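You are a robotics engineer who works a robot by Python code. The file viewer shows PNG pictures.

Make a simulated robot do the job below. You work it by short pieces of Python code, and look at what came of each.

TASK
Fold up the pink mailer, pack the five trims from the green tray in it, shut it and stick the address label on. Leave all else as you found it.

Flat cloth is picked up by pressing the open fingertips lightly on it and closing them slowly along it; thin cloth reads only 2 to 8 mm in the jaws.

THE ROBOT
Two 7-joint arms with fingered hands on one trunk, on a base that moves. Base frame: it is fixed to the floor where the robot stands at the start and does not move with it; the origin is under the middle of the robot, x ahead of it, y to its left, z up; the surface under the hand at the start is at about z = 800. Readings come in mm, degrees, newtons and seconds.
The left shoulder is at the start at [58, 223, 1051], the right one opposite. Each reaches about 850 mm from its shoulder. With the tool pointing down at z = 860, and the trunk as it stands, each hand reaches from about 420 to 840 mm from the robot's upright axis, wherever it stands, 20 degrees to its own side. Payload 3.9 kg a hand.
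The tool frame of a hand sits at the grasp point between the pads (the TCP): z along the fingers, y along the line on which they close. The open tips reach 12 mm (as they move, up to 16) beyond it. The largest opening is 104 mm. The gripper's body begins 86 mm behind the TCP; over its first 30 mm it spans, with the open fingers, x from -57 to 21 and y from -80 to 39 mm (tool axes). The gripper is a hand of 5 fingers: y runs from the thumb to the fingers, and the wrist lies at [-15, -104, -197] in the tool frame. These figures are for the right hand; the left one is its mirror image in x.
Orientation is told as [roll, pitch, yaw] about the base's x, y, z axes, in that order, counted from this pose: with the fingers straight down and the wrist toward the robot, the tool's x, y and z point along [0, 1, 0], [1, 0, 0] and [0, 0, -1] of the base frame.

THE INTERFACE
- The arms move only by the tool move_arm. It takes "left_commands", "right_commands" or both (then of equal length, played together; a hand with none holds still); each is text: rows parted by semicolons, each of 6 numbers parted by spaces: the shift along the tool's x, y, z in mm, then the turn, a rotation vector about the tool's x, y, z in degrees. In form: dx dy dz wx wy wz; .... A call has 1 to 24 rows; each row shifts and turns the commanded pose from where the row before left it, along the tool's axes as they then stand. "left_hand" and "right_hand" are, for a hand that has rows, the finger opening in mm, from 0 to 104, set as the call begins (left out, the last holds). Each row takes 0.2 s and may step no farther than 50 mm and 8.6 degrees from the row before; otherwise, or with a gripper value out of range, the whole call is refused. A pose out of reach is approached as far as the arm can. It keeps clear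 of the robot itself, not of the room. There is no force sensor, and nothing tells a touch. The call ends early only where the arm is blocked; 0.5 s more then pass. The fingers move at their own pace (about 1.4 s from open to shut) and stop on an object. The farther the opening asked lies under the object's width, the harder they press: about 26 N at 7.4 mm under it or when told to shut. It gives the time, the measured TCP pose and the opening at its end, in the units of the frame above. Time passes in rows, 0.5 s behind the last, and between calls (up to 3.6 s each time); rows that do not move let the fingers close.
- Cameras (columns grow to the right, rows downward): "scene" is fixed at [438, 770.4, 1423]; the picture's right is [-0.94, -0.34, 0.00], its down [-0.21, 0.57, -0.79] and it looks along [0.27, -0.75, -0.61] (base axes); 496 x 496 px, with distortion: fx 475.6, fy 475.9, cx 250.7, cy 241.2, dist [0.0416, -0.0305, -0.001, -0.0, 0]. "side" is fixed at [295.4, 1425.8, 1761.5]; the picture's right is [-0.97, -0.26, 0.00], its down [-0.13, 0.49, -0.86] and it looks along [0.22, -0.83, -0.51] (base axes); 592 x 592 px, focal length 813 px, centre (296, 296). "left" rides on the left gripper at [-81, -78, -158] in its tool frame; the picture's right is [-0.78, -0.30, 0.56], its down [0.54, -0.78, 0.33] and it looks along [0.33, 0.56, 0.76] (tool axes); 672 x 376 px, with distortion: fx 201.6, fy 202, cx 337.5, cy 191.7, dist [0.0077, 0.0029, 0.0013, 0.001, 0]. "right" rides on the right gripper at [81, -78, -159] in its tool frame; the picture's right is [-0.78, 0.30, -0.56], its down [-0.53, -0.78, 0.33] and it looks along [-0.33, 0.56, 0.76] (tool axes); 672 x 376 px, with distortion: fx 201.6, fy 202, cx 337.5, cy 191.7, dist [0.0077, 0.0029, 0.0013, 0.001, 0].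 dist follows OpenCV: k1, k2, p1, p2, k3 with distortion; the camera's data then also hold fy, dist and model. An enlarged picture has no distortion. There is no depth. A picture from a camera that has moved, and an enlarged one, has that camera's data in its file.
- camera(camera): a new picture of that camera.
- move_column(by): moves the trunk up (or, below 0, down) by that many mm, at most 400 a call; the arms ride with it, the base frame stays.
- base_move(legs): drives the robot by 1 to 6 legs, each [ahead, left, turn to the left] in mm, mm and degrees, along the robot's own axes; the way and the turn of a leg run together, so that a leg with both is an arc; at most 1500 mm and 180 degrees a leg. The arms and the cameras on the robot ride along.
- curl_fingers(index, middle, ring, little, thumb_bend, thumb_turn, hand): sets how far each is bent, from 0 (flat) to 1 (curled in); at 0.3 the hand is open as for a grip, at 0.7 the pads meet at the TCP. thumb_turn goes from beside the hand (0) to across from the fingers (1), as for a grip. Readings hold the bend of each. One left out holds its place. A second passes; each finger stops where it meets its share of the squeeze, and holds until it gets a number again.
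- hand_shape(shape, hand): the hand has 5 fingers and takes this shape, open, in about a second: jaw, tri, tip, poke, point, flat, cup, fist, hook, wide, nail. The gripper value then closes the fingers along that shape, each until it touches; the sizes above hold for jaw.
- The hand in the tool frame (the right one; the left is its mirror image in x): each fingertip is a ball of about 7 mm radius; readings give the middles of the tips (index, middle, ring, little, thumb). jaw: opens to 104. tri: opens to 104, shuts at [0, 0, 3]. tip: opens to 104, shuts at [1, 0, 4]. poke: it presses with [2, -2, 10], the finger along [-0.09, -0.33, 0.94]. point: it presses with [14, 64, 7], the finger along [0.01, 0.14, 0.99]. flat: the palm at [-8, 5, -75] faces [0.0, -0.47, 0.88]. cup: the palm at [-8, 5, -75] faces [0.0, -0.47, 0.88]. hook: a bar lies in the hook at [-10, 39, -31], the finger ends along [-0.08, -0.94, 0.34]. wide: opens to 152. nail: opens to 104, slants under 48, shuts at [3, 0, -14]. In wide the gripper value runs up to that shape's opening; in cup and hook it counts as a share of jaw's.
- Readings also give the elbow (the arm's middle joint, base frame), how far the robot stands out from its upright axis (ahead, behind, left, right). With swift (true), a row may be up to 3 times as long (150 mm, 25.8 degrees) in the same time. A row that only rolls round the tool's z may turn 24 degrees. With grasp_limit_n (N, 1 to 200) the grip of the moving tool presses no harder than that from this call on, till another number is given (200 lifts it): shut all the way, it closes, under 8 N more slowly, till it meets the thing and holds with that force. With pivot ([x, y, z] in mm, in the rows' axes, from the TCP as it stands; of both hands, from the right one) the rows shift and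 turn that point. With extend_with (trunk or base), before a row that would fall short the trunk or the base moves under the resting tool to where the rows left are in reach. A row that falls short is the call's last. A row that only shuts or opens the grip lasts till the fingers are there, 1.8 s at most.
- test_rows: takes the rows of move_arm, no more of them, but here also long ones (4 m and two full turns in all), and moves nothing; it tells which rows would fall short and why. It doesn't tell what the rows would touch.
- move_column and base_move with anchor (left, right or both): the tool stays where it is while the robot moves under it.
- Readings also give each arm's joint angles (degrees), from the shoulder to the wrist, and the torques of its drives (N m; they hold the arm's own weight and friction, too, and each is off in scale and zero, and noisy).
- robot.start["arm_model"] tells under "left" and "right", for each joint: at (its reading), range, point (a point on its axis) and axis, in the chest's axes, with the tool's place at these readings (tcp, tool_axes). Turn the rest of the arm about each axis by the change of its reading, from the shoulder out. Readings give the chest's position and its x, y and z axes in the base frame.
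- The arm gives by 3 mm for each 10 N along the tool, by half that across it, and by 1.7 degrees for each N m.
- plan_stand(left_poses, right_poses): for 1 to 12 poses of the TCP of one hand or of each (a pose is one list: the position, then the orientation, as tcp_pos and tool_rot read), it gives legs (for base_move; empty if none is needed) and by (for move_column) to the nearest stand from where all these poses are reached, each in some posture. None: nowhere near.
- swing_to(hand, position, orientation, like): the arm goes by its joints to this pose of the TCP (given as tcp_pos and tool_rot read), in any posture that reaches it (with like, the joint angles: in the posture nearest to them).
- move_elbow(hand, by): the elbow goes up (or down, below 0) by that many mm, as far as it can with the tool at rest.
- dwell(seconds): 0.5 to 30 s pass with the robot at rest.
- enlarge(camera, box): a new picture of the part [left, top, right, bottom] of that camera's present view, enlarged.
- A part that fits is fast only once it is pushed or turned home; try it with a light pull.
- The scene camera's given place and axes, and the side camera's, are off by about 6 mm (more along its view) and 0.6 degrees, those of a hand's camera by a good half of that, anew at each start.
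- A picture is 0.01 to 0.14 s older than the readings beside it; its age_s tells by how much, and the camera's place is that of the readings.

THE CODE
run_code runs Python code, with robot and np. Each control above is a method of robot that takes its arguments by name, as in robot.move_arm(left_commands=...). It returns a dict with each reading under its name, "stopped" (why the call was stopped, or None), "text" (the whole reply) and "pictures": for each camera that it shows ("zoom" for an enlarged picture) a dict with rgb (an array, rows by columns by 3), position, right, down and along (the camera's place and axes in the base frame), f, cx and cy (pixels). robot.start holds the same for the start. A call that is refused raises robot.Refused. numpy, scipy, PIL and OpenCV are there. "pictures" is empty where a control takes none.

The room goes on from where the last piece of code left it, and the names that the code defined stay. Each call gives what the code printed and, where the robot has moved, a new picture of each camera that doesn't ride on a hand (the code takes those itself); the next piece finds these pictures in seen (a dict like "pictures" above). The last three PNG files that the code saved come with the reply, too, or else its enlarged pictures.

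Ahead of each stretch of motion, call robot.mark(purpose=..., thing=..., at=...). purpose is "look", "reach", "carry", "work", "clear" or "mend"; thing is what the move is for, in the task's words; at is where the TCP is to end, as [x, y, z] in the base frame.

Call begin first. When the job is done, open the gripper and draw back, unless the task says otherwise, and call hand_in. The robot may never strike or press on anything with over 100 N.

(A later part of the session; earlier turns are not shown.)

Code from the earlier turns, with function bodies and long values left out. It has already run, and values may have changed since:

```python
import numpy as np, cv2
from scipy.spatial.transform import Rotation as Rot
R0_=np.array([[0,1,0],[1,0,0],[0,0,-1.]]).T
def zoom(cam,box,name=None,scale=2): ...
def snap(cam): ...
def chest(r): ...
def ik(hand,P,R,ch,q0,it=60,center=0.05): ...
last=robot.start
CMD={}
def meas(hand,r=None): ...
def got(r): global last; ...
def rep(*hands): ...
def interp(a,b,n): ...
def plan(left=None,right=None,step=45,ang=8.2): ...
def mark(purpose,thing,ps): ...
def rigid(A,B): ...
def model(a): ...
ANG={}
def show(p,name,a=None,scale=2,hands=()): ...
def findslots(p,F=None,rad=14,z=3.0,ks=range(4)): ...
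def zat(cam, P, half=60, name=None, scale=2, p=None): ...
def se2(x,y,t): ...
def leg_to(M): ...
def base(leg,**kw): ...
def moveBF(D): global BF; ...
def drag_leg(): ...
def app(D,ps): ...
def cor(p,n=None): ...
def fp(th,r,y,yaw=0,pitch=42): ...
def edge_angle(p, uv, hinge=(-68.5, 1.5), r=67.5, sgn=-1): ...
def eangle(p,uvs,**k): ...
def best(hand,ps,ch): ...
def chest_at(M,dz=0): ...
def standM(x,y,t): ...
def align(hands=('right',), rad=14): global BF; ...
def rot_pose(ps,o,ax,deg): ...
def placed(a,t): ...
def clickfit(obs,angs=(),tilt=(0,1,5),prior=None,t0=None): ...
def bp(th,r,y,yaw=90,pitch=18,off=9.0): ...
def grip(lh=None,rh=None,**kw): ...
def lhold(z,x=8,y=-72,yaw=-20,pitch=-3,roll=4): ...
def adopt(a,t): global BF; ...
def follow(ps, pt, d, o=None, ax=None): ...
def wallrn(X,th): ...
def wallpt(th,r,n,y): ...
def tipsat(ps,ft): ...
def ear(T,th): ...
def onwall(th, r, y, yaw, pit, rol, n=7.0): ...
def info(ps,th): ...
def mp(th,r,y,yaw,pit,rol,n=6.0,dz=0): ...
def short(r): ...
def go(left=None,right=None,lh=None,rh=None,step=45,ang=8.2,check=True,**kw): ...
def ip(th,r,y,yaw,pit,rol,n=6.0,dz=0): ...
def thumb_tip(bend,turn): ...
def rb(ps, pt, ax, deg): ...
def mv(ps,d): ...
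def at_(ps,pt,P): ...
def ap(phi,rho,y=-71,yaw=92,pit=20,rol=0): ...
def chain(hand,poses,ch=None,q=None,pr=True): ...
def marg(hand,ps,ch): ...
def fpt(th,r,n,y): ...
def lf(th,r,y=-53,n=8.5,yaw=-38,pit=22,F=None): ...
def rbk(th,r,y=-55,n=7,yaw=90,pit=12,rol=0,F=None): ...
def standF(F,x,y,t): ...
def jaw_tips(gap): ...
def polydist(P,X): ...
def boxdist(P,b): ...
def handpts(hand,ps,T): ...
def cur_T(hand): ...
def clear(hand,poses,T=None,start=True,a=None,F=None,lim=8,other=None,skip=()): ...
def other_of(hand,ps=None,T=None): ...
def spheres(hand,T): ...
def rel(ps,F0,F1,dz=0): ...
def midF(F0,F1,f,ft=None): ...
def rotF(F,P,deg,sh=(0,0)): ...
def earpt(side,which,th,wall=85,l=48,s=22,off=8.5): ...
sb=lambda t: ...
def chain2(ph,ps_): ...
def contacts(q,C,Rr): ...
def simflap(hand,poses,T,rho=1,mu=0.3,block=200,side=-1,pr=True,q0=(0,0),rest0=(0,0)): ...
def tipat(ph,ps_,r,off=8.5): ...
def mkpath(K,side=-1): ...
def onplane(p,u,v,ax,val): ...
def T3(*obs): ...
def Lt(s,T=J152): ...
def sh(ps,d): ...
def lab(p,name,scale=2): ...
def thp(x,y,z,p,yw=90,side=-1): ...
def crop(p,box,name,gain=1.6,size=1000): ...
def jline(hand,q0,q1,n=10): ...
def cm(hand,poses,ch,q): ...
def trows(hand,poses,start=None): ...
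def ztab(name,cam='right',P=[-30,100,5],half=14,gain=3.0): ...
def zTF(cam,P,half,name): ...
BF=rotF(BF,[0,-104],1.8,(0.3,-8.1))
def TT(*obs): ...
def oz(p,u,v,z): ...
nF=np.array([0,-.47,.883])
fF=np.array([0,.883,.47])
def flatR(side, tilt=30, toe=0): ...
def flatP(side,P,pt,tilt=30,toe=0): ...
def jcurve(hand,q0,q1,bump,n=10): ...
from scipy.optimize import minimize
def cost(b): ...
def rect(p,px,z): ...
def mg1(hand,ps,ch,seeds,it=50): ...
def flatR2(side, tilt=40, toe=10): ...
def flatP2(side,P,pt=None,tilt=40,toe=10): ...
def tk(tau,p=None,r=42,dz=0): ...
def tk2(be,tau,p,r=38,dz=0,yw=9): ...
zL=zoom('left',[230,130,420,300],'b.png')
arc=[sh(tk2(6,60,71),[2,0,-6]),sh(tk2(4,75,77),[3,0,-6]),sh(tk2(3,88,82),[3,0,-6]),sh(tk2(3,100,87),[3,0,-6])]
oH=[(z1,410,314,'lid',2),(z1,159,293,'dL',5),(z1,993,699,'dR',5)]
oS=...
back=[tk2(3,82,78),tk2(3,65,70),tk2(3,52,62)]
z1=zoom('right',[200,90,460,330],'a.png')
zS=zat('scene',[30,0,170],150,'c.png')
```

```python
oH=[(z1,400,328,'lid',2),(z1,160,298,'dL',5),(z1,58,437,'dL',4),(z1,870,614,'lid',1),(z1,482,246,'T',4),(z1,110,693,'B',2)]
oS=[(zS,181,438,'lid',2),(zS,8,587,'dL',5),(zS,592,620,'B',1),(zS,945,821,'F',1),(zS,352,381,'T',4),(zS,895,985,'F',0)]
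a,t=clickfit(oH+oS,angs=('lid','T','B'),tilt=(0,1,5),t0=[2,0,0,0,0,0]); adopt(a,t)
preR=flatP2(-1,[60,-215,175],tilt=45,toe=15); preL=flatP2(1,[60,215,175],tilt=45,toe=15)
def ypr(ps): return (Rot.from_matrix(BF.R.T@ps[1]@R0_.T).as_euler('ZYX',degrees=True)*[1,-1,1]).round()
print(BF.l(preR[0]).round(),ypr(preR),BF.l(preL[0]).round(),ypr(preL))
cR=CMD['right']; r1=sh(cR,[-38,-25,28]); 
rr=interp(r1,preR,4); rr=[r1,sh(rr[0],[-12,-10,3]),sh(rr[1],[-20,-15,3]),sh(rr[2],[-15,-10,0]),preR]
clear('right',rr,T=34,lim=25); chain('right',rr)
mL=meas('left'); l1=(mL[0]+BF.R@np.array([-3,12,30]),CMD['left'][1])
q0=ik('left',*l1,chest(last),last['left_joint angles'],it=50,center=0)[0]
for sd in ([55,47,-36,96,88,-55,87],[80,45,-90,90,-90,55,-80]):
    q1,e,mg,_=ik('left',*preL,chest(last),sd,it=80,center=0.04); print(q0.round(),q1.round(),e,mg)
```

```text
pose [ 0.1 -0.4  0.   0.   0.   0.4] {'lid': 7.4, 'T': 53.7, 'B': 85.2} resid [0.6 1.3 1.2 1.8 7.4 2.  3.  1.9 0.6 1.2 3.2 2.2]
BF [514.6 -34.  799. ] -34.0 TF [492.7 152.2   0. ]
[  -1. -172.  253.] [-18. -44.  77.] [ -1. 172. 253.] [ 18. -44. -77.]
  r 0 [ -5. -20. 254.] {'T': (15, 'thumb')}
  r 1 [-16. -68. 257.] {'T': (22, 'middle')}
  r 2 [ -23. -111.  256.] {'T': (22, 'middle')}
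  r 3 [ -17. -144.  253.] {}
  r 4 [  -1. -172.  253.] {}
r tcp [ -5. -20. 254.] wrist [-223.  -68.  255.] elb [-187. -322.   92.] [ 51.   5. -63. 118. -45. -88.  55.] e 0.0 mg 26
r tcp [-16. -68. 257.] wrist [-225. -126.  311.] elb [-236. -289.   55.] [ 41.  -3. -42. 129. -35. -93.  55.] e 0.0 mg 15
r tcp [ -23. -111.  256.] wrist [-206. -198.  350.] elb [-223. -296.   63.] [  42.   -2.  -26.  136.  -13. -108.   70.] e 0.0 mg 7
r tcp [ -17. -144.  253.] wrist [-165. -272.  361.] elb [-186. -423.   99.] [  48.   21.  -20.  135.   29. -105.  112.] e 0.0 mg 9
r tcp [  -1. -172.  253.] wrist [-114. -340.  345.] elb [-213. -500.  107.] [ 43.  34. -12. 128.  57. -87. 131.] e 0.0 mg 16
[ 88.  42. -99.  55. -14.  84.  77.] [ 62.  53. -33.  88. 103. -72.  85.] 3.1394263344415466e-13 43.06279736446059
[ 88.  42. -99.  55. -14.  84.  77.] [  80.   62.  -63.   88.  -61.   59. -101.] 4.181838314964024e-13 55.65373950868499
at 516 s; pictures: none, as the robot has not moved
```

```python
def blend(p0,p1,f,P): 
    R=(Rot.from_matrix(p0[1])*Rot.from_rotvec(f*Rot.from_matrix(p0[1].T@p1[1]).as_rotvec())).as_matrix(); return BF.w(P),R
rr=[blend(cR,preR,0.03,[14,-35,240]),blend(cR,preR,0.15,[12,-110,243]),blend(cR,preR,0.45,[12,-160,248]),blend(cR,preR,0.75,[8,-175,252]),preR]
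clear('right',rr,T=34,lim=20); chain('right',rr)
q1=ik('left',*preL,chest(last),[55,47,-36,96,88,-55,87],it=80,center=0.04)[0]
def cost(b):
    J=jcurve('left',q0,q1,b,8); P=np.array([BF.l(s[0]) for s in J]); a_,c=BF.l(l1[0]),BF.l(preL[0])
    L=np.array([a_+(c-a_)*f+np.array([-10,45,0])*4*f*(1-f) for f in np.linspace(0,1,9)[1:]])
    return ((P-L)**2).sum()+3*(b**2).sum()
b=minimize(cost,np.zeros(7)).x; print(b.round())
JL=jcurve('left',q0,q1,b,20)
for s in JL[1::2]: print(BF.l(s[0]).round(),ypr(s))
clear('left',[l1]+JL[1::2],T=26,start=mL,lim=25)
PL=plan([l1]+JL,None,45,8.2)['left']; PR=plan(None,rr,45,8.2)['right']; print(len(PL),len(PR))
r=trows('left',PL[:24]); r=trows('right',PR)
```

```text
r 0 [ 14. -35. 240.] {'T': (15, 'thumb')}
  r 1 [  12. -110.  243.] {'T': (15, 'thumb')}
  r 2 [  12. -160.  248.] {}
  r 3 [   8. -175.  252.] {}
  r 4 [  -1. -172.  253.] {}
r tcp [ 14. -35. 240.] wrist [-204.  -83.  247.] elb [-180. -345.   96.] [ 52.   9. -62. 118. -41. -87.  61.] e 0.0 mg 26
r tcp [  12. -110.  243.] wrist [-203. -161.  277.] elb [-227. -364.   52.] [ 39.  10. -43. 131. -33. -84.  55.] e 0.0 mg 13
r tcp [  12. -160.  248.] wrist [-177. -240.  336.] elb [-217. -360.   60.] [  41.    9.  -21.  135.   -4. -100.   68.] e 0.0 mg 9
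r tcp [   8. -175.  252.] wrist [-140. -303.  360.] elb [-192. -463.  108.] [ 47.  28. -16. 132.  36. -99. 110.] e 0.0 mg 12
r tcp [  -1. -172.  253.] wrist [-114. -340.  345.] elb [-213. -505.  110.] [ 43.  35. -12. 128.  57. -86. 132.] e 0.0 mg 16
[ -2.  29. -15.  35.   4.  -1.  -4.]
[-37. 134. 120.] [-73.  47.  -4.]
[-36. 144. 148.] [-46.  53. -18.]
[-29. 163. 170.] [-16.  51. -37.]
[-21. 186. 180.] [  5.  42. -49.]
[-15. 205. 181.] [ 18.  30. -54.]
[-10. 217. 179.] [ 27.  16. -56.]
[ -6. 219. 180.] [ 32.   2. -57.]
[ -2. 211. 191.] [ 34. -13. -59.]
[  1. 193. 215.] [ 31. -28. -64.]
[ -1. 172. 253.] [ 18. -44. -77.]
  l 0 [-28. 136.  99.] {'eFL': (8, 'index'), 'eBL': (23, 'ring'), 'oL': (6, 'index'), 'iL': (7, 'index')}
  l 1 [-37. 134. 120.] {}
  l 2 [-36. 144. 148.] {}
  l 3 [-29. 163. 170.] {}
  l 4 [-21. 186. 180.] {}
  l 5 [-15. 205. 181.] {}
  l 6 [-10. 217. 179.] {}
  l 7 [ -6. 219. 180.] {}
  l 8 [ -2. 211. 191.] {}
  l 9 [  1. 193. 215.] {}
  l 10 [ -1. 172. 253.] {}
33 18
every row is in reach
left fingertips at the last pose, as now bent (base frame): [[651.0, 143.0, 983.0], [653.0, 152.0, 970.0], [654.0, 165.0, 957.0], [657.0, 183.0, 952.0], [611.0, 149.0, 977.0]]
every row is in reach
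right fingertips at the last pose, as now bent (base frame): [[435.0, -191.0, 1038.0], [425.0, -184.0, 1026.0], [413.0, -181.0, 1015.0], [397.0, -185.0, 1005.0], [409.0, -161.0, 1069.0]]
at 516 s; pictures: scene, side
```

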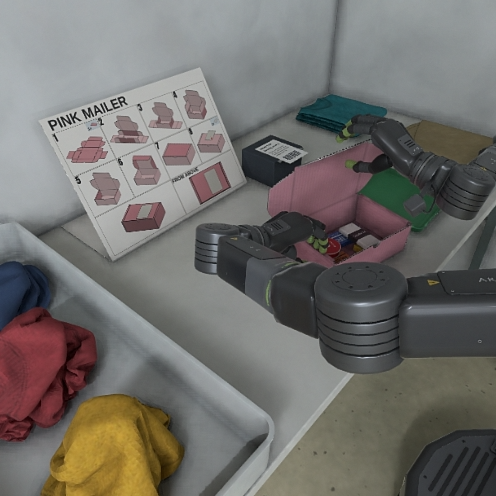

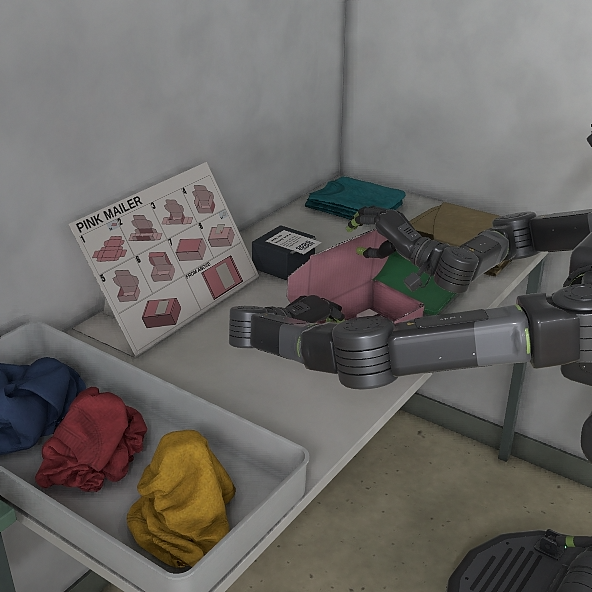

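```python
HB=model(ANG)['B'][1].copy(); HB[1]=0; print(HB,ANG['lid'],ANG['B'],ANG['T'])
def lidax(be): b=np.radians(be); return np.array([-np.sin(b),0,np.cos(b)]),np.array([-np.cos(b),0,-np.sin(b)])
def flatQ(side,be,psi,tilt,toe=3):
    A_,D_=lidax(be); o=np.array([0,side,0.]); p=np.radians(psi); d2=np.cos(p)*D_+np.sin(p)*o; n0=-o*np.cos(p)+D_*np.sin(p)
    r=np.radians(tilt+be); f0=-np.cos(r)*d2-np.sin(r)*A_; c,s=np.cos(np.radians(toe)),np.sin(np.radians(toe)); f=c*f0+s*n0; n=c*n0-s*f0
    A=np.c_[np.cross(fF,nF),fF,nF]; B=np.c_[np.cross(f,n),f,n]; u,_,vt=np.linalg.svd(B@np.linalg.inv(A)); return u@vt
def flapP(side,be,phi,a,d,off=1.5):
    A_,D_=lidax(be); o=np.array([0,side,0.]); p=np.radians(phi); e=np.sin(p)*D_+np.cos(p)*o; n=-np.cos(p)*D_+np.sin(p)*o
    return HB+o*97+a*A_+d*e+off*n
def flatAt(side,P,R,pt): R=BF.R@R; return BF.w(P)-R@np.array(pt,float),R
for dM,dz in ((None,0),((-40,0,0),0),((-30,-20,-8),0),(None,60)):
  ch=chest(last) if dM is None and dz==0 else chest_at(se2(*last['robot x, y, heading'])@se2(*(dM or (0,0,0))),dz); print(dM,dz)
  for hd,side,q in (('right',-1,[43,35,-12,128,57,-86,132]),('left',1,[62,53,-33,88,103,-72,85])):
    o=[]
    for be,tl in ((2,45),(25,43),(50,40)):
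        ps=flatAt(side,flapP(side,be,97,82,28),flatQ(side,be,-7,tl),[12*side,105,-20]); q,e,mg,pts=ik(hd,*ps,ch,q,it=60,center=0.04); o.append((round(mg-5*e),q.round().astype(int).tolist()))
    print('  ',hd,*o)
```

```text
[74.2  0.  69.3] 7.4085016256985865 85.22192695538854 53.73672804202169
None 0
   right (9, [45, -3, -30, 120, 5, -106, 134]) (12, [35, -6, -30, 128, -2, -103, 130]) (11, [23, -5, -32, 133, -6, -93, 126])
   left (28, [60, 41, -39, 116, 60, -73, 130]) (21, [46, 40, -28, 123, 57, -74, 127]) (16, [31, 37, -18, 128, 55, -70, 118])
(-40, 0, 0) 0
   right (14, [49, -2, -29, 112, 8, -101, 134]) (17, [40, -4, -29, 120, 2, -98, 131]) (18, [28, -4, -30, 126, -2, -90, 127])
   left (37, [64, 38, -42, 107, 62, -70, 126]) (29, [51, 39, -32, 115, 59, -70, 124]) (25, [37, 37, -23, 119, 57, -67, 116])
(-30, -20, -8) 0
   right (16, [53, -7, -39, 106, 10, -97, 139]) (15, [43, -8, -39, 114, 4, -95, 136]) (15, [32, -8, -40, 119, -2, -87, 131])
   left (28, [56, 54, -35, 116, 65, -68, 129]) (21, [40, 53, -21, 123, 63, -67, 127]) (17, [22, 48, -7, 127, 61, -64, 118])
None 60
   right (18, [34, -4, -29, 120, -1, -97, 129]) (18, [24, -5, -31, 126, -6, -91, 127]) (15, [13, -4, -31, 129, -8, -80, 124])
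   left (28, [48, 38, -35, 116, 53, -70, 125]) (22, [34, 35, -24, 122, 51, -71, 119]) (20, [20, 32, -16, 124, 51, -66, 109])
at 516 s; pictures: none, as the robot has not moved
```

```python
def resample(start,poses,n,wr=4.0):
    D=[start]
    for p in poses: D+=interp(D[-1],p,12)
    s=np.r_[0,np.cumsum([np.hypot(np.linalg.norm(b[0]-a_[0]),wr*np.degrees(Rot.from_matrix(a_[1].T@b[1]).magnitude())) for a_,b in zip(D,D[1:])])]
    out=[]
    for x in np.linspace(0,s[-1],n+1)[1:]:
        i=min(np.searchsorted(s,x)-1,len(D)-2); i=max(i,0); f=(x-s[i])/max(s[i+1]-s[i],1e-9)
        R=(Rot.from_matrix(D[i][1])*Rot.from_rotvec(f*Rot.from_matrix(D[i][1].T@D[i+1][1]).as_rotvec())).as_matrix()
        out.append((D[i][0]+f*(D[i+1][0]-D[i][0]),R))
    return out
l0=(mL[0]+BF.R@np.array([0,1,10]),CMD['left'][1])
PL=[l0]+resample(l0,[l1]+JL,23,wr=8); PR=resample(cR,rr,24)
print(len(plan(PL,PR,45,8.4)['left']))
mark('reach','dust flaps of the pink mailer',preR)
ok=go(left=PL,right=PR,ang=8.4,check=False); rep()
if ok:
    got(robot.hand_shape(shape='flat',hand='left')); got(robot.hand_shape(shape='flat',hand='right')); rep()
    print(last['left_fingertips'],last['right_fingertips'])
pR=snap('right'); pL=snap('left'); lab(pR,'a.png'); lab(pL,'b.png')
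```

```text
24
left t 520.9 box [ -0.2 169.4 251.9] ypr [ 18.7 -43.7 -76.9] err [ 0.4 -2.5 -0.7] 0.5 gap 25.8 bend [0.6, 0.6, 0.6, 0.6, 0.6, 1.0]
   tips [ 17.6 170.  241.9] [  5.8 170.5 230.1] [ -6.1 174.5 217.5] [-16.8 186.  208.2] [-13.6 161.5 265.8] 
   q [ 93.3  64.  -80.7  89.2 127.  -53.1  75.7] elb [-410.5  390.1  307.5]
right t 520.9 box [   1.3 -173.3  252.8] ypr [-18.2 -43.7  77.2] err [ 1.9 -1.5  0.2] 0.2 gap 35.5 bend [0.57, 0.57, 0.57, 0.57, 0.56, 1.0]
   tips [  22.4 -175.2  239.7] [  10.4 -175.4  228.1] [  -1.3 -178.4  216. ] [ -12.2 -192.   207.2] [ -15.  -164.7  270.9] 
   q [ 41.1  22.1  -3.4 128.3  52.  -98.3 124.1] elb [-209.4 -440.6   76.2]
left t 522.7 box [ -0.1 169.8 251.5] ypr [ 18.7 -43.7 -76.8] err [ 0.5 -2.  -1.1] 0.5 gap 0.0 bend [0.0, 0.0, 0.0, 0.0, 0.32, 0.0]
   tips [ 70.9 214.7 197. ] [ 61.8 212.8 173.6] [ 39.4 216.  165.8] [  7.  221.9 165.8] [ 60.3 228.5 249.8] 
   q [ 93.3  64.  -80.7  89.2 126.9 -53.   75.6] elb [-410.5  390.1  307.5]
right t 522.7 box [   1.3 -173.4  252.9] ypr [-18.2 -43.6  77.1] err [ 2.  -1.6  0.3] 0.2 gap 96.1 bend [0.05, 0.05, 0.03, 0.09, 0.32, 0.07]
   tips [  69.4 -213.5  201.4] [  59.9 -207.7  178.4] [  39.9 -215.3  167.5] [   7.  -221.1  170.8] [  64.1 -229.9  255.6] 
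   q [ 41.1  22.1  -3.4 128.3  51.9 -98.3 124.1] elb [-209.4 -440.6   76.2]
[[-12.1, 96.7, -23.0], [10.8, 106.2, -18.8], [32.2, 97.0, -24.3], [55.3, 76.2, -35.3], [-41.7, 56.2, -46.9]] [[11.8, 91.4, -20.0], [-11.2, 99.4, -12.1], [-33.1, 94.9, -20.9], [-54.1, 71.3, -32.3], [46.2, 54.1, -45.5]]
at 523 s; pictures: scene, side, a.png, b.png
```

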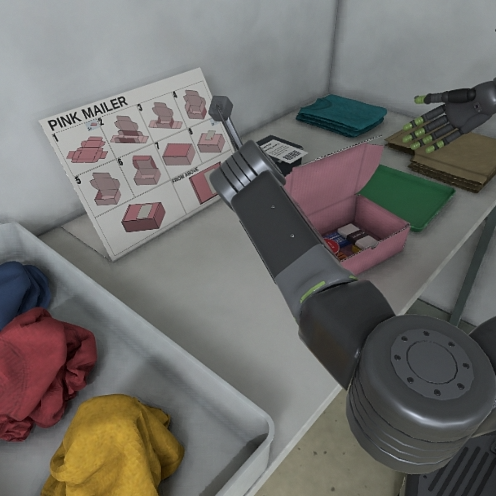

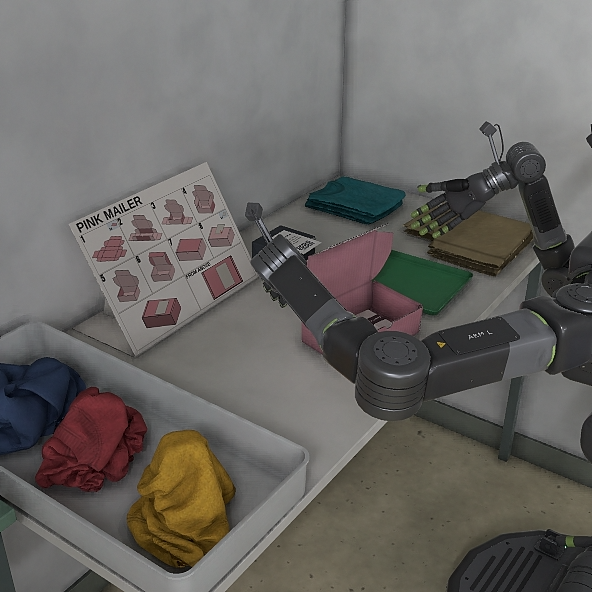

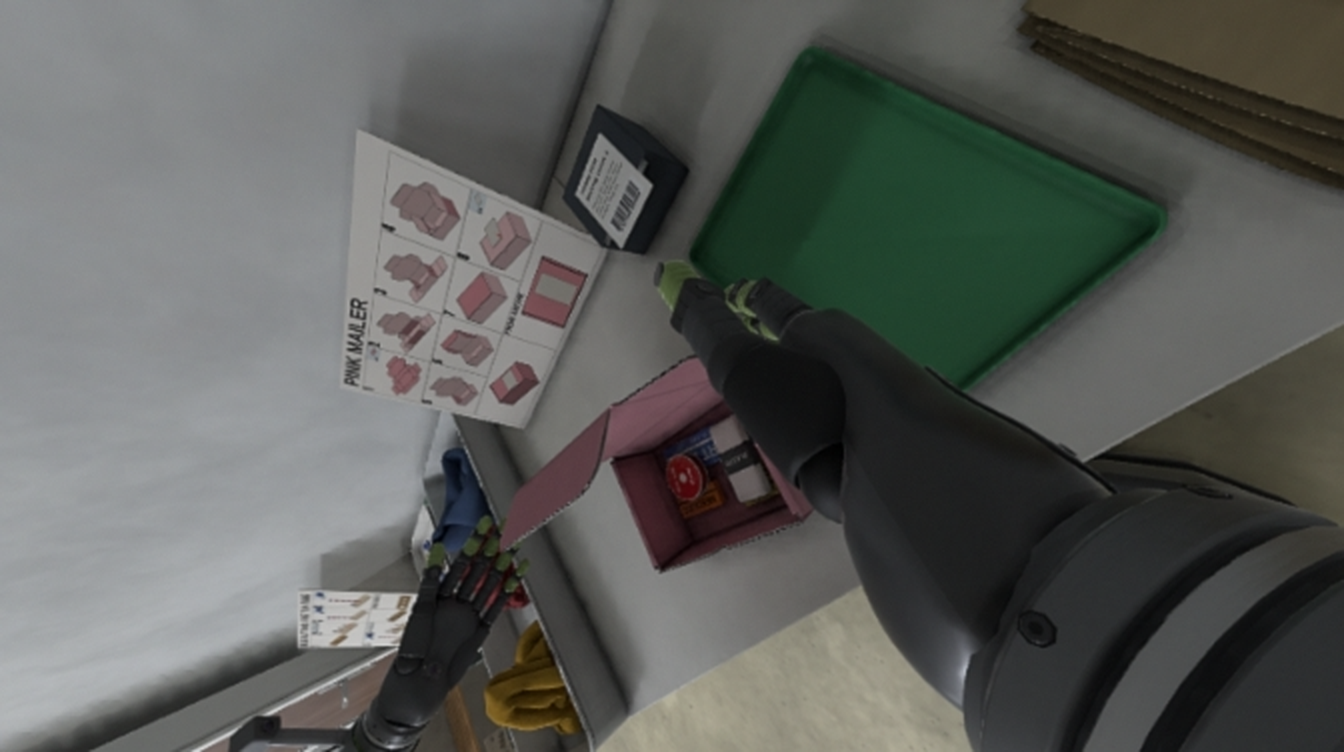

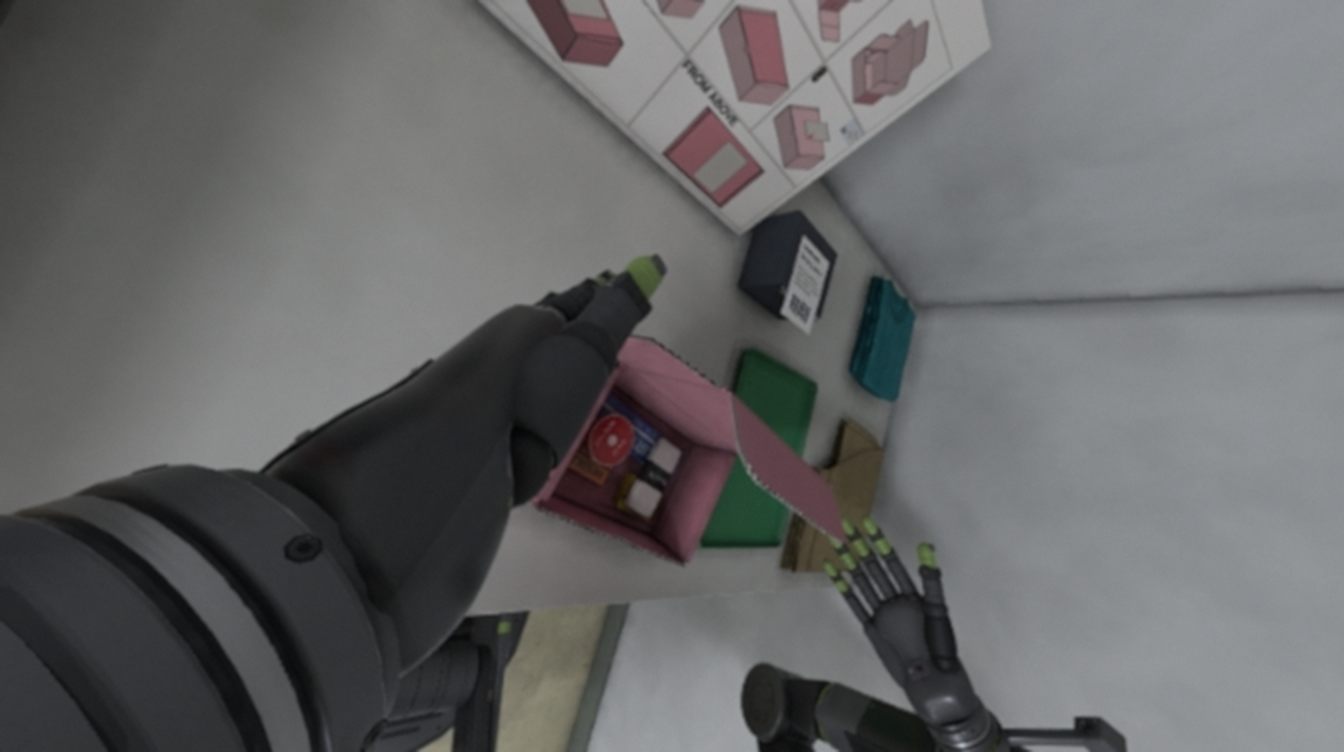

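```python
TLf=np.array(last['left_fingertips']); TFl={'left':TLf,'right':TLf*[-1,1,1]}
fN,nN=np.array([0,0.883,0.469]),np.array([0,-0.469,0.883]); HD={1:'left',-1:'right'}
def ptM(side): return TFl[HD[side]][1]+7*nN
def ptR(side,back=20): return TFl[HD[side]][2]-back*fN+7*nN
def buck(side,phi,psi,s,be=2.6,tilt=45,a=87,back=18):
    R=flatQ(side,be,psi,tilt); P=flapP(side,be,phi,a,59,off=1.5*np.sin(np.radians(phi)))
    return flatAt(side,P+[0,-side*s,0],R,ptR(side,back))
def onflap(side,ps,pt,be,phi):
    X=BF.l(ps[0]+ps[1]@pt)-flapP(side,be,phi,0,0); A_,D_=lidax(be); p=np.radians(phi); o=np.array([0,side,0.]); return np.array([X@A_,X@(np.sin(p)*D_+np.cos(p)*o),X@(-np.cos(p)*D_+np.sin(p)*o)])
SEQ=[(0,15,-7),(0,15,0),(14,15,3),(28,14,3),(42,12,3),(56,9,3),(70,5,3.5),(84,-1,4),(97,-7,5)]
for side in (1,-1):
    ps=buck(side,97,-7,0); print([onflap(side,ps,TFl[HD[side]][i]+7*nN,2.6,97).round(1).tolist() for i in range(5)])
aM,dM=onflap(1,buck(1,97,-7,0),ptM(1),2.6,97)[:2]
def tip_(side,be,s=5,tilt=None,phi=97,a=None,d=None):
    tilt=45-7*(be-2.6)/47.4 if tilt is None else tilt
    return flatAt(side,flapP(side,be,phi,aM if a is None else a,dM if d is None else d)+[0,-side*s,0],flatQ(side,be,90-phi,tilt),ptM(side))
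W={s:[buck(s,*x) for x in SEQ]+[tip_(s,b) for b in (14,26,38,50)] for s in (1,-1)}
for s in (1,-1):
    chain(HD[s],W[s][::2])
    P_=plan(*( (W[s],None) if s>0 else (None,W[s]) ),45,8.2)[HD[s]]; print(len(P_)); r=trows(HD[s],P_[:24])
```

```text
[[103.4, 14.0, -2.2], [80.3, 23.9, -2.0], [73.7, 46.9, -0.9], [75.5, 79.8, 0.2], [157.9, 23.7, 2.3]]
[[103.4, 14.0, -2.2], [80.3, 23.9, -2.0], [73.7, 46.9, -0.9], [75.5, 79.8, 0.2], [157.9, 23.7, 2.3]]
l tcp [ 37. 112. 220.] wrist [-60. 276. 337.] elb [-345.  357.  273.] [ 84.  50. -67.  84. 109. -60.  78.] e 0.0 mg 55
l tcp [ 23. 100. 220.] wrist [-74. 264. 336.] elb [-351.  357.  255.] [ 78.  51. -60.  89. 104. -62.  82.] e 0.0 mg 53
l tcp [  1.  86. 219.] wrist [-104.  245.  335.] elb [-369.  365.  248.] [ 75.  54. -57.  98.  98. -60.  92.] e 0.0 mg 46
l tcp [ -9.  60. 218.] wrist [-133.  205.  334.] elb [-374.  367.  247.] [ 74.  54. -58. 108.  86. -56. 110.] e 0.0 mg 36
l tcp [ -1.  28. 219.] wrist [-152.  145.  333.] elb [-348.  344.  214.] [ 68.  47. -51. 116.  64. -65. 135.] e 0.0 mg 28
l tcp [-35.  33. 200.] wrist [-192.  157.  300.] elb [-389.  341.  162.] [ 51.  48. -37. 124.  59. -64. 132.] e 0.0 mg 20
l tcp [-61.  37. 170.] wrist [-221.  168.  255.] elb [-436.  324.  109.] [ 33.  45. -25. 128.  55. -61. 123.] e 0.0 mg 16
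14
every row is in reach
left fingertips at the last pose, as now bent (base frame): [[573.0, 48.0, 925.0], [566.0, 48.0, 901.0], [547.0, 59.0, 891.0], [519.0, 76.0, 888.0], [561.0, 64.0, 977.0]]
r tcp [  37. -112.  220.] wrist [ -60. -276.  337.] elb [-173. -466.  129.] [ 53.  29. -26. 115.  53. -85. 123.] e 0.0 mg 29
r tcp [  23. -100.  220.] wrist [ -74. -264.  336.] elb [-170. -473.  139.] [ 55.  31. -31. 117.  53. -83. 128.] e 0.0 mg 27
r tcp [  1. -86. 219.] wrist [-104. -245.  335.] elb [-170. -456.  128.] [ 53.  28. -32. 122.  47. -88. 135.] e 0.0 mg 22
r tcp [ -9. -60. 218.] wrist [-133. -205.  334.] elb [-174. -396.  103.] [ 51.  17. -32. 124.  32. -97. 139.] e 0.0 mg 18
r tcp [ -1. -28. 219.] wrist [-152. -145.  333.] elb [-206. -296.   76.] [  46.   -1.  -31.  121.    7. -106.  136.] e 0.0 mg 9
r tcp [-35. -33. 200.] wrist [-192. -157.  300.] elb [-265. -284.   35.] [  34.   -6.  -31.  129.   -3. -102.  129.] e 0.0 mg 13
r tcp [-61. -37. 170.] wrist [-221. -168.  255.] elb [-327. -300.    4.] [ 22.  -5. -33. 134.  -8. -91. 125.] e 0.0 mg 10
14
every row is in reach
right fingertips at the last pose, as now bent (base frame): [[462.0, -115.0, 927.0], [461.0, -105.0, 903.0], [442.0, -97.0, 890.0], [416.0, -76.0, 890.0], [442.0, -115.0, 981.0]]
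at 523 s; pictures: scene, side
```

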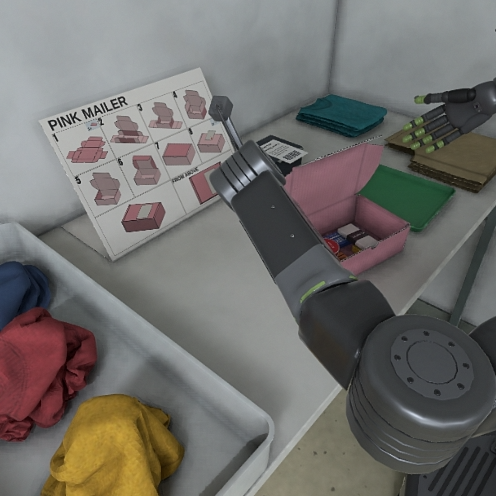

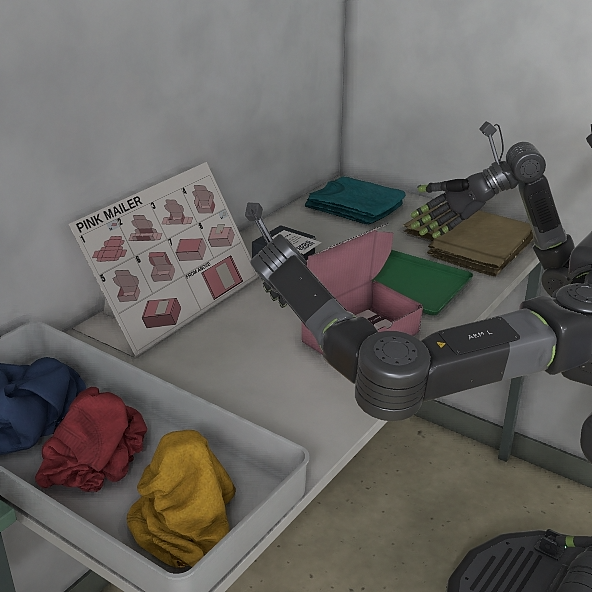

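```python
mark('reach','dust flaps of the pink mailer',W[-1][0])
ok=go(left=[sh(W[1][0],[-2,14,4]),W[1][0]],right=[sh(W[-1][0],[-2,-14,4]),W[-1][0]],step=[30,10],check=False); rep()
zR=zoom('right',[230,120,430,300],'a.png'); zL=zoom('left',[242,120,442,300],'b.png'); zS=zat('side',[70,0,150],170,'c.png')
```

```text
left t 524.8 box [ 36.6 111.5 220.5] ypr [ 19.1 -39.7 -66.2] err [-0.3 -0.6  0.3] 0.2 gap 0.0 bend [0.0, 0.0, 0.0, 0.0, 0.7, 0.0]
   tips [113.9 155.4 174.4] [105.1 158.9 151.7] [ 83.7 165.1 143.4] [ 52.2 174.7 143.9] [102.3 161.5 228.4] 
   q [ 95.1  52.5 -84.7  84.8 119.2 -52.6  74.7] elb [-352.5  363.1  313.8]
right t 524.8 box [  36.7 -112.4  218.6] ypr [-19.  -39.7  66.6] err [-0.2 -0.2 -1.6] 0.4 gap 96.1 bend [0.0, 0.0, 0.0, 0.0, 0.7, 0.0]
   tips [ 112.8 -156.7  173.9] [ 105.7 -158.6  148.8] [  84.2 -166.1  141.4] [  52.1 -176.1  141.8] [ 103.7 -163.8  225.2] 
   q [ 47.6  18.6 -15.8 115.5  46.  -94.7 115.6] elb [-184.4 -414.7   96.8]
at 525 s; pictures: scene, side, a.png, b.png, c.png
```

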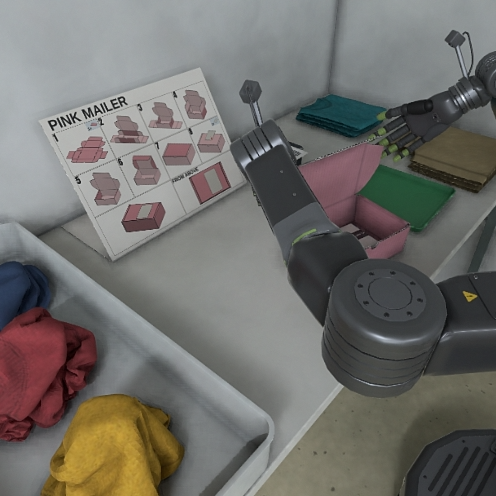

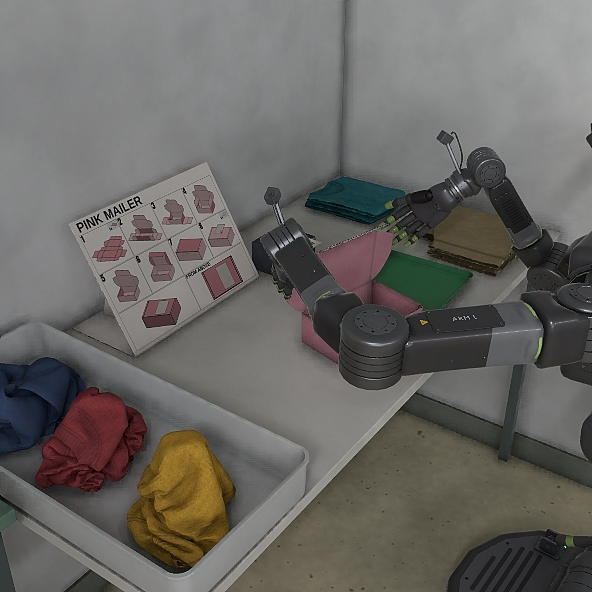

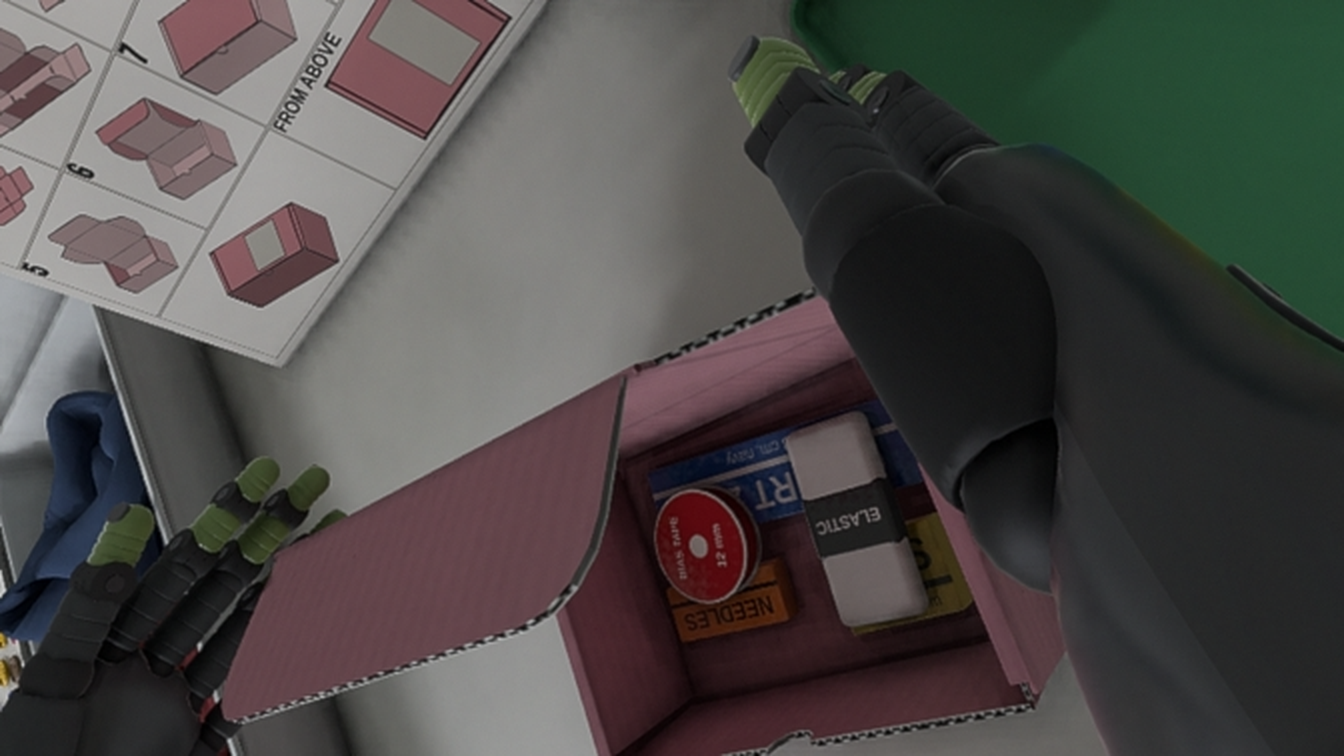

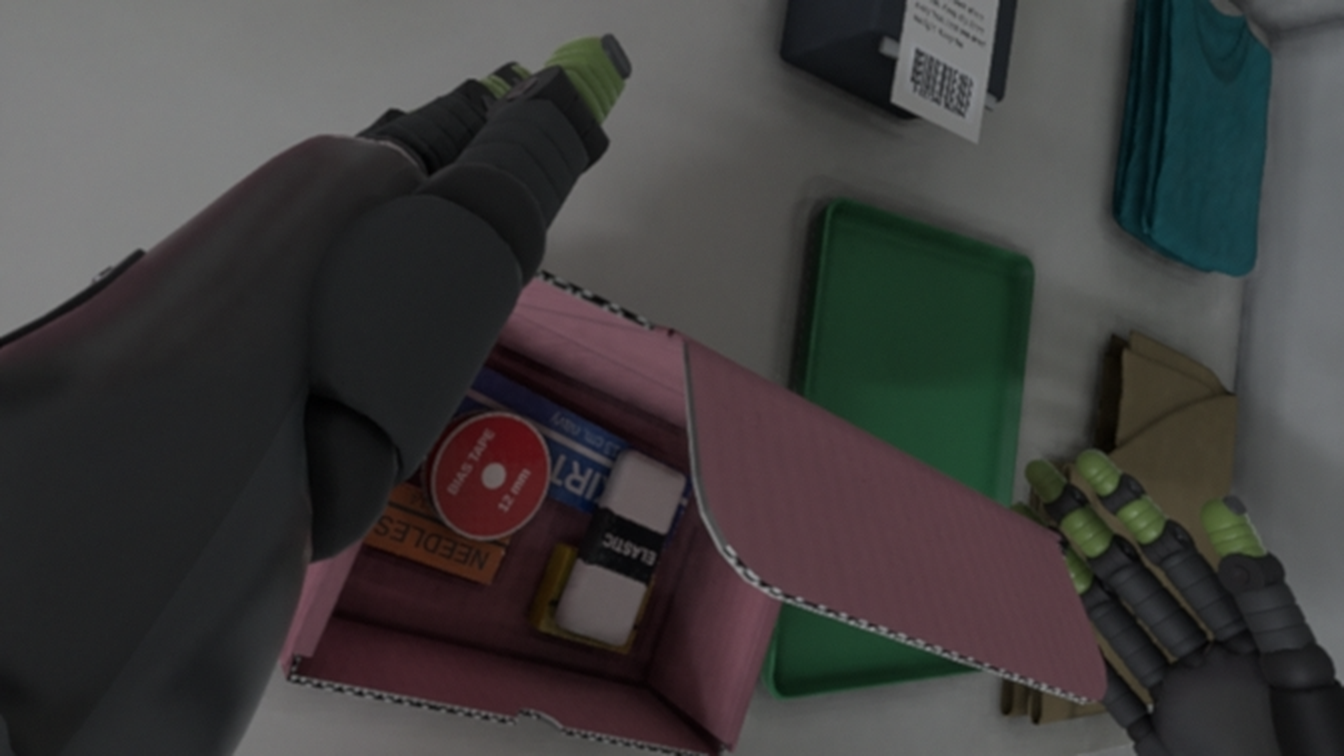

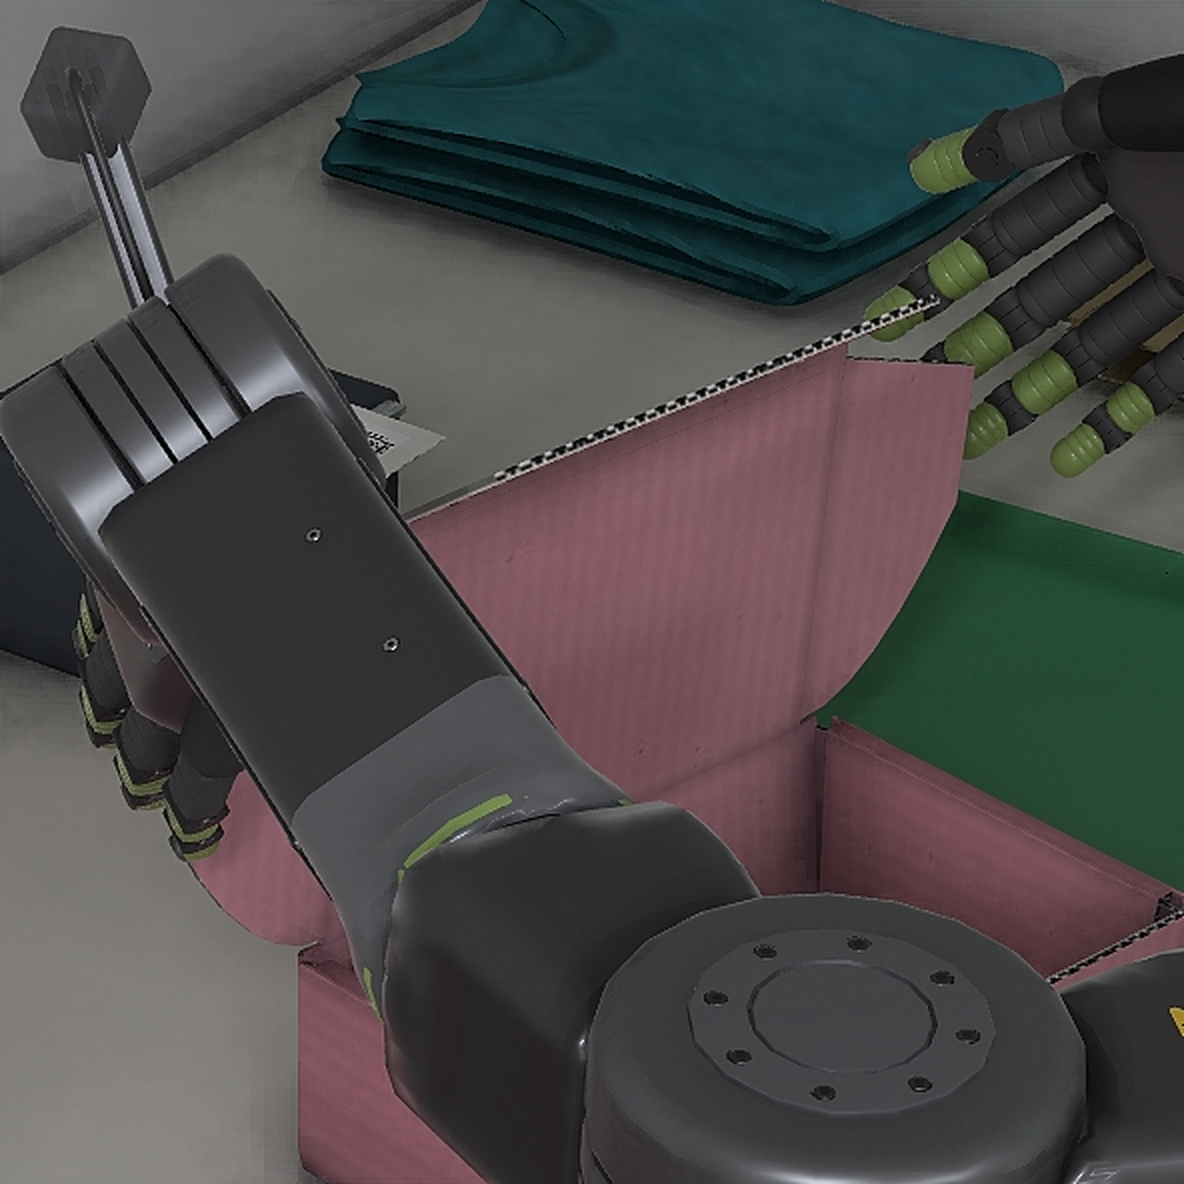

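```python
m_=model(ANG)
print('R',onplane(zR,634,369,2,203).round(1),m_['lid'][1].round(1),onplane(zR,1035,706,2,69.3).round(1),m_['F'][1].round(1))
print('L',onplane(zL,675,333,2,203).round(1),m_['lid'][2].round(1),onplane(zL,288,680,2,69.3).round(1),m_['F'][5].round(1))
print('tape',T3((zR,698,545),(zL,492,476)),'notch',T3((zR,797,736),(zL,534,716)))
print(last['left_fingertips'],last['right_fingertips'])
```

```text
R [ 66.2 -91.5 203. ] [ 68.  -97.  202.6] [ -73.6 -100.9   69.3] [ -73.5 -104.    68.8]
L [ 69.9 102.9 203. ] [ 68.   97.  202.6] [-70.4 112.   69.3] [-73.5 104.   68.8]
tape (array([13.8, 48.3, 26.4]), [1.1, 1.1]) notch (array([-70.6,   5. ,  60.9]), [1.3, 1.3])
[[-12.1, 96.7, -23.0], [10.5, 105.7, -19.8], [32.2, 97.0, -24.3], [55.3, 76.2, -35.3], [-41.0, 55.3, -46.2]] [[12.3, 95.0, -24.0], [-10.7, 106.4, -18.6], [-32.0, 97.3, -24.7], [-55.5, 76.2, -36.2], [41.0, 57.4, -47.0]]
at 525 s; pictures: none, as the robot has not moved
```

```python
adopt(dict(ANG),np.array([0.7,5.3,0,0,0,-0.9]))
W={s:[buck(s,*x) for x in SEQ]+[tip_(s,b) for b in (14,26,38,50)] for s in (1,-1)}
mark('work','dust flaps of the pink mailer',W[-1][8])
ok=go(left=W[1][1:5],right=W[-1][1:5],step=9,check=False); rep()
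zR=zoom('right',[230,120,430,300],'a.png'); zL=zoom('left',[242,120,442,300],'b.png'); zS=zat('side',[70,0,150],170,'c.png')
```

```text
BF [518.1 -30.  799. ] -34.9 TF [494.6 157.2   0. ]
left t 526.9 box [  0.1  88.4 219.2] ypr [ 22.7 -39.8 -65.7] err [-0.8  2.3  0.6] 0.7 gap 0.0 bend [0.0, 0.0, 0.0, 0.0, 0.7, 0.0]
   tips [ 74.5 136.9 173. ] [ 65.5 140.1 150.4] [ 43.4 145.5 141.4] [ 10.7 153.3 143.5] [ 62.8 142.  227.1] 
   q [ 96.3  57.7 -86.4  97.2 112.7 -47.9  85.8] elb [-382.4  363.6  318.3]
right t 526.9 box [  2.  -88.7 216.2] ypr [-22.5 -39.5  66. ] err [ 1.1 -2.5 -2.4] 0.5 gap 96.1 bend [0.0, 0.0, 0.0, 0.0, 0.7, 0.0]
   tips [  75.6 -137.4  172. ] [  68.4 -139.2  146.8] [  46.7 -146.1  137.6] [  14.  -153.8  140. ] [  66.2 -143.6  223.3] 
   q [ 46.7  14.8 -21.5 122.8  37.3 -99.  125. ] elb [-179.9 -398.9   87. ]
at 527 s; pictures: scene, side, a.png, b.png, c.png
```

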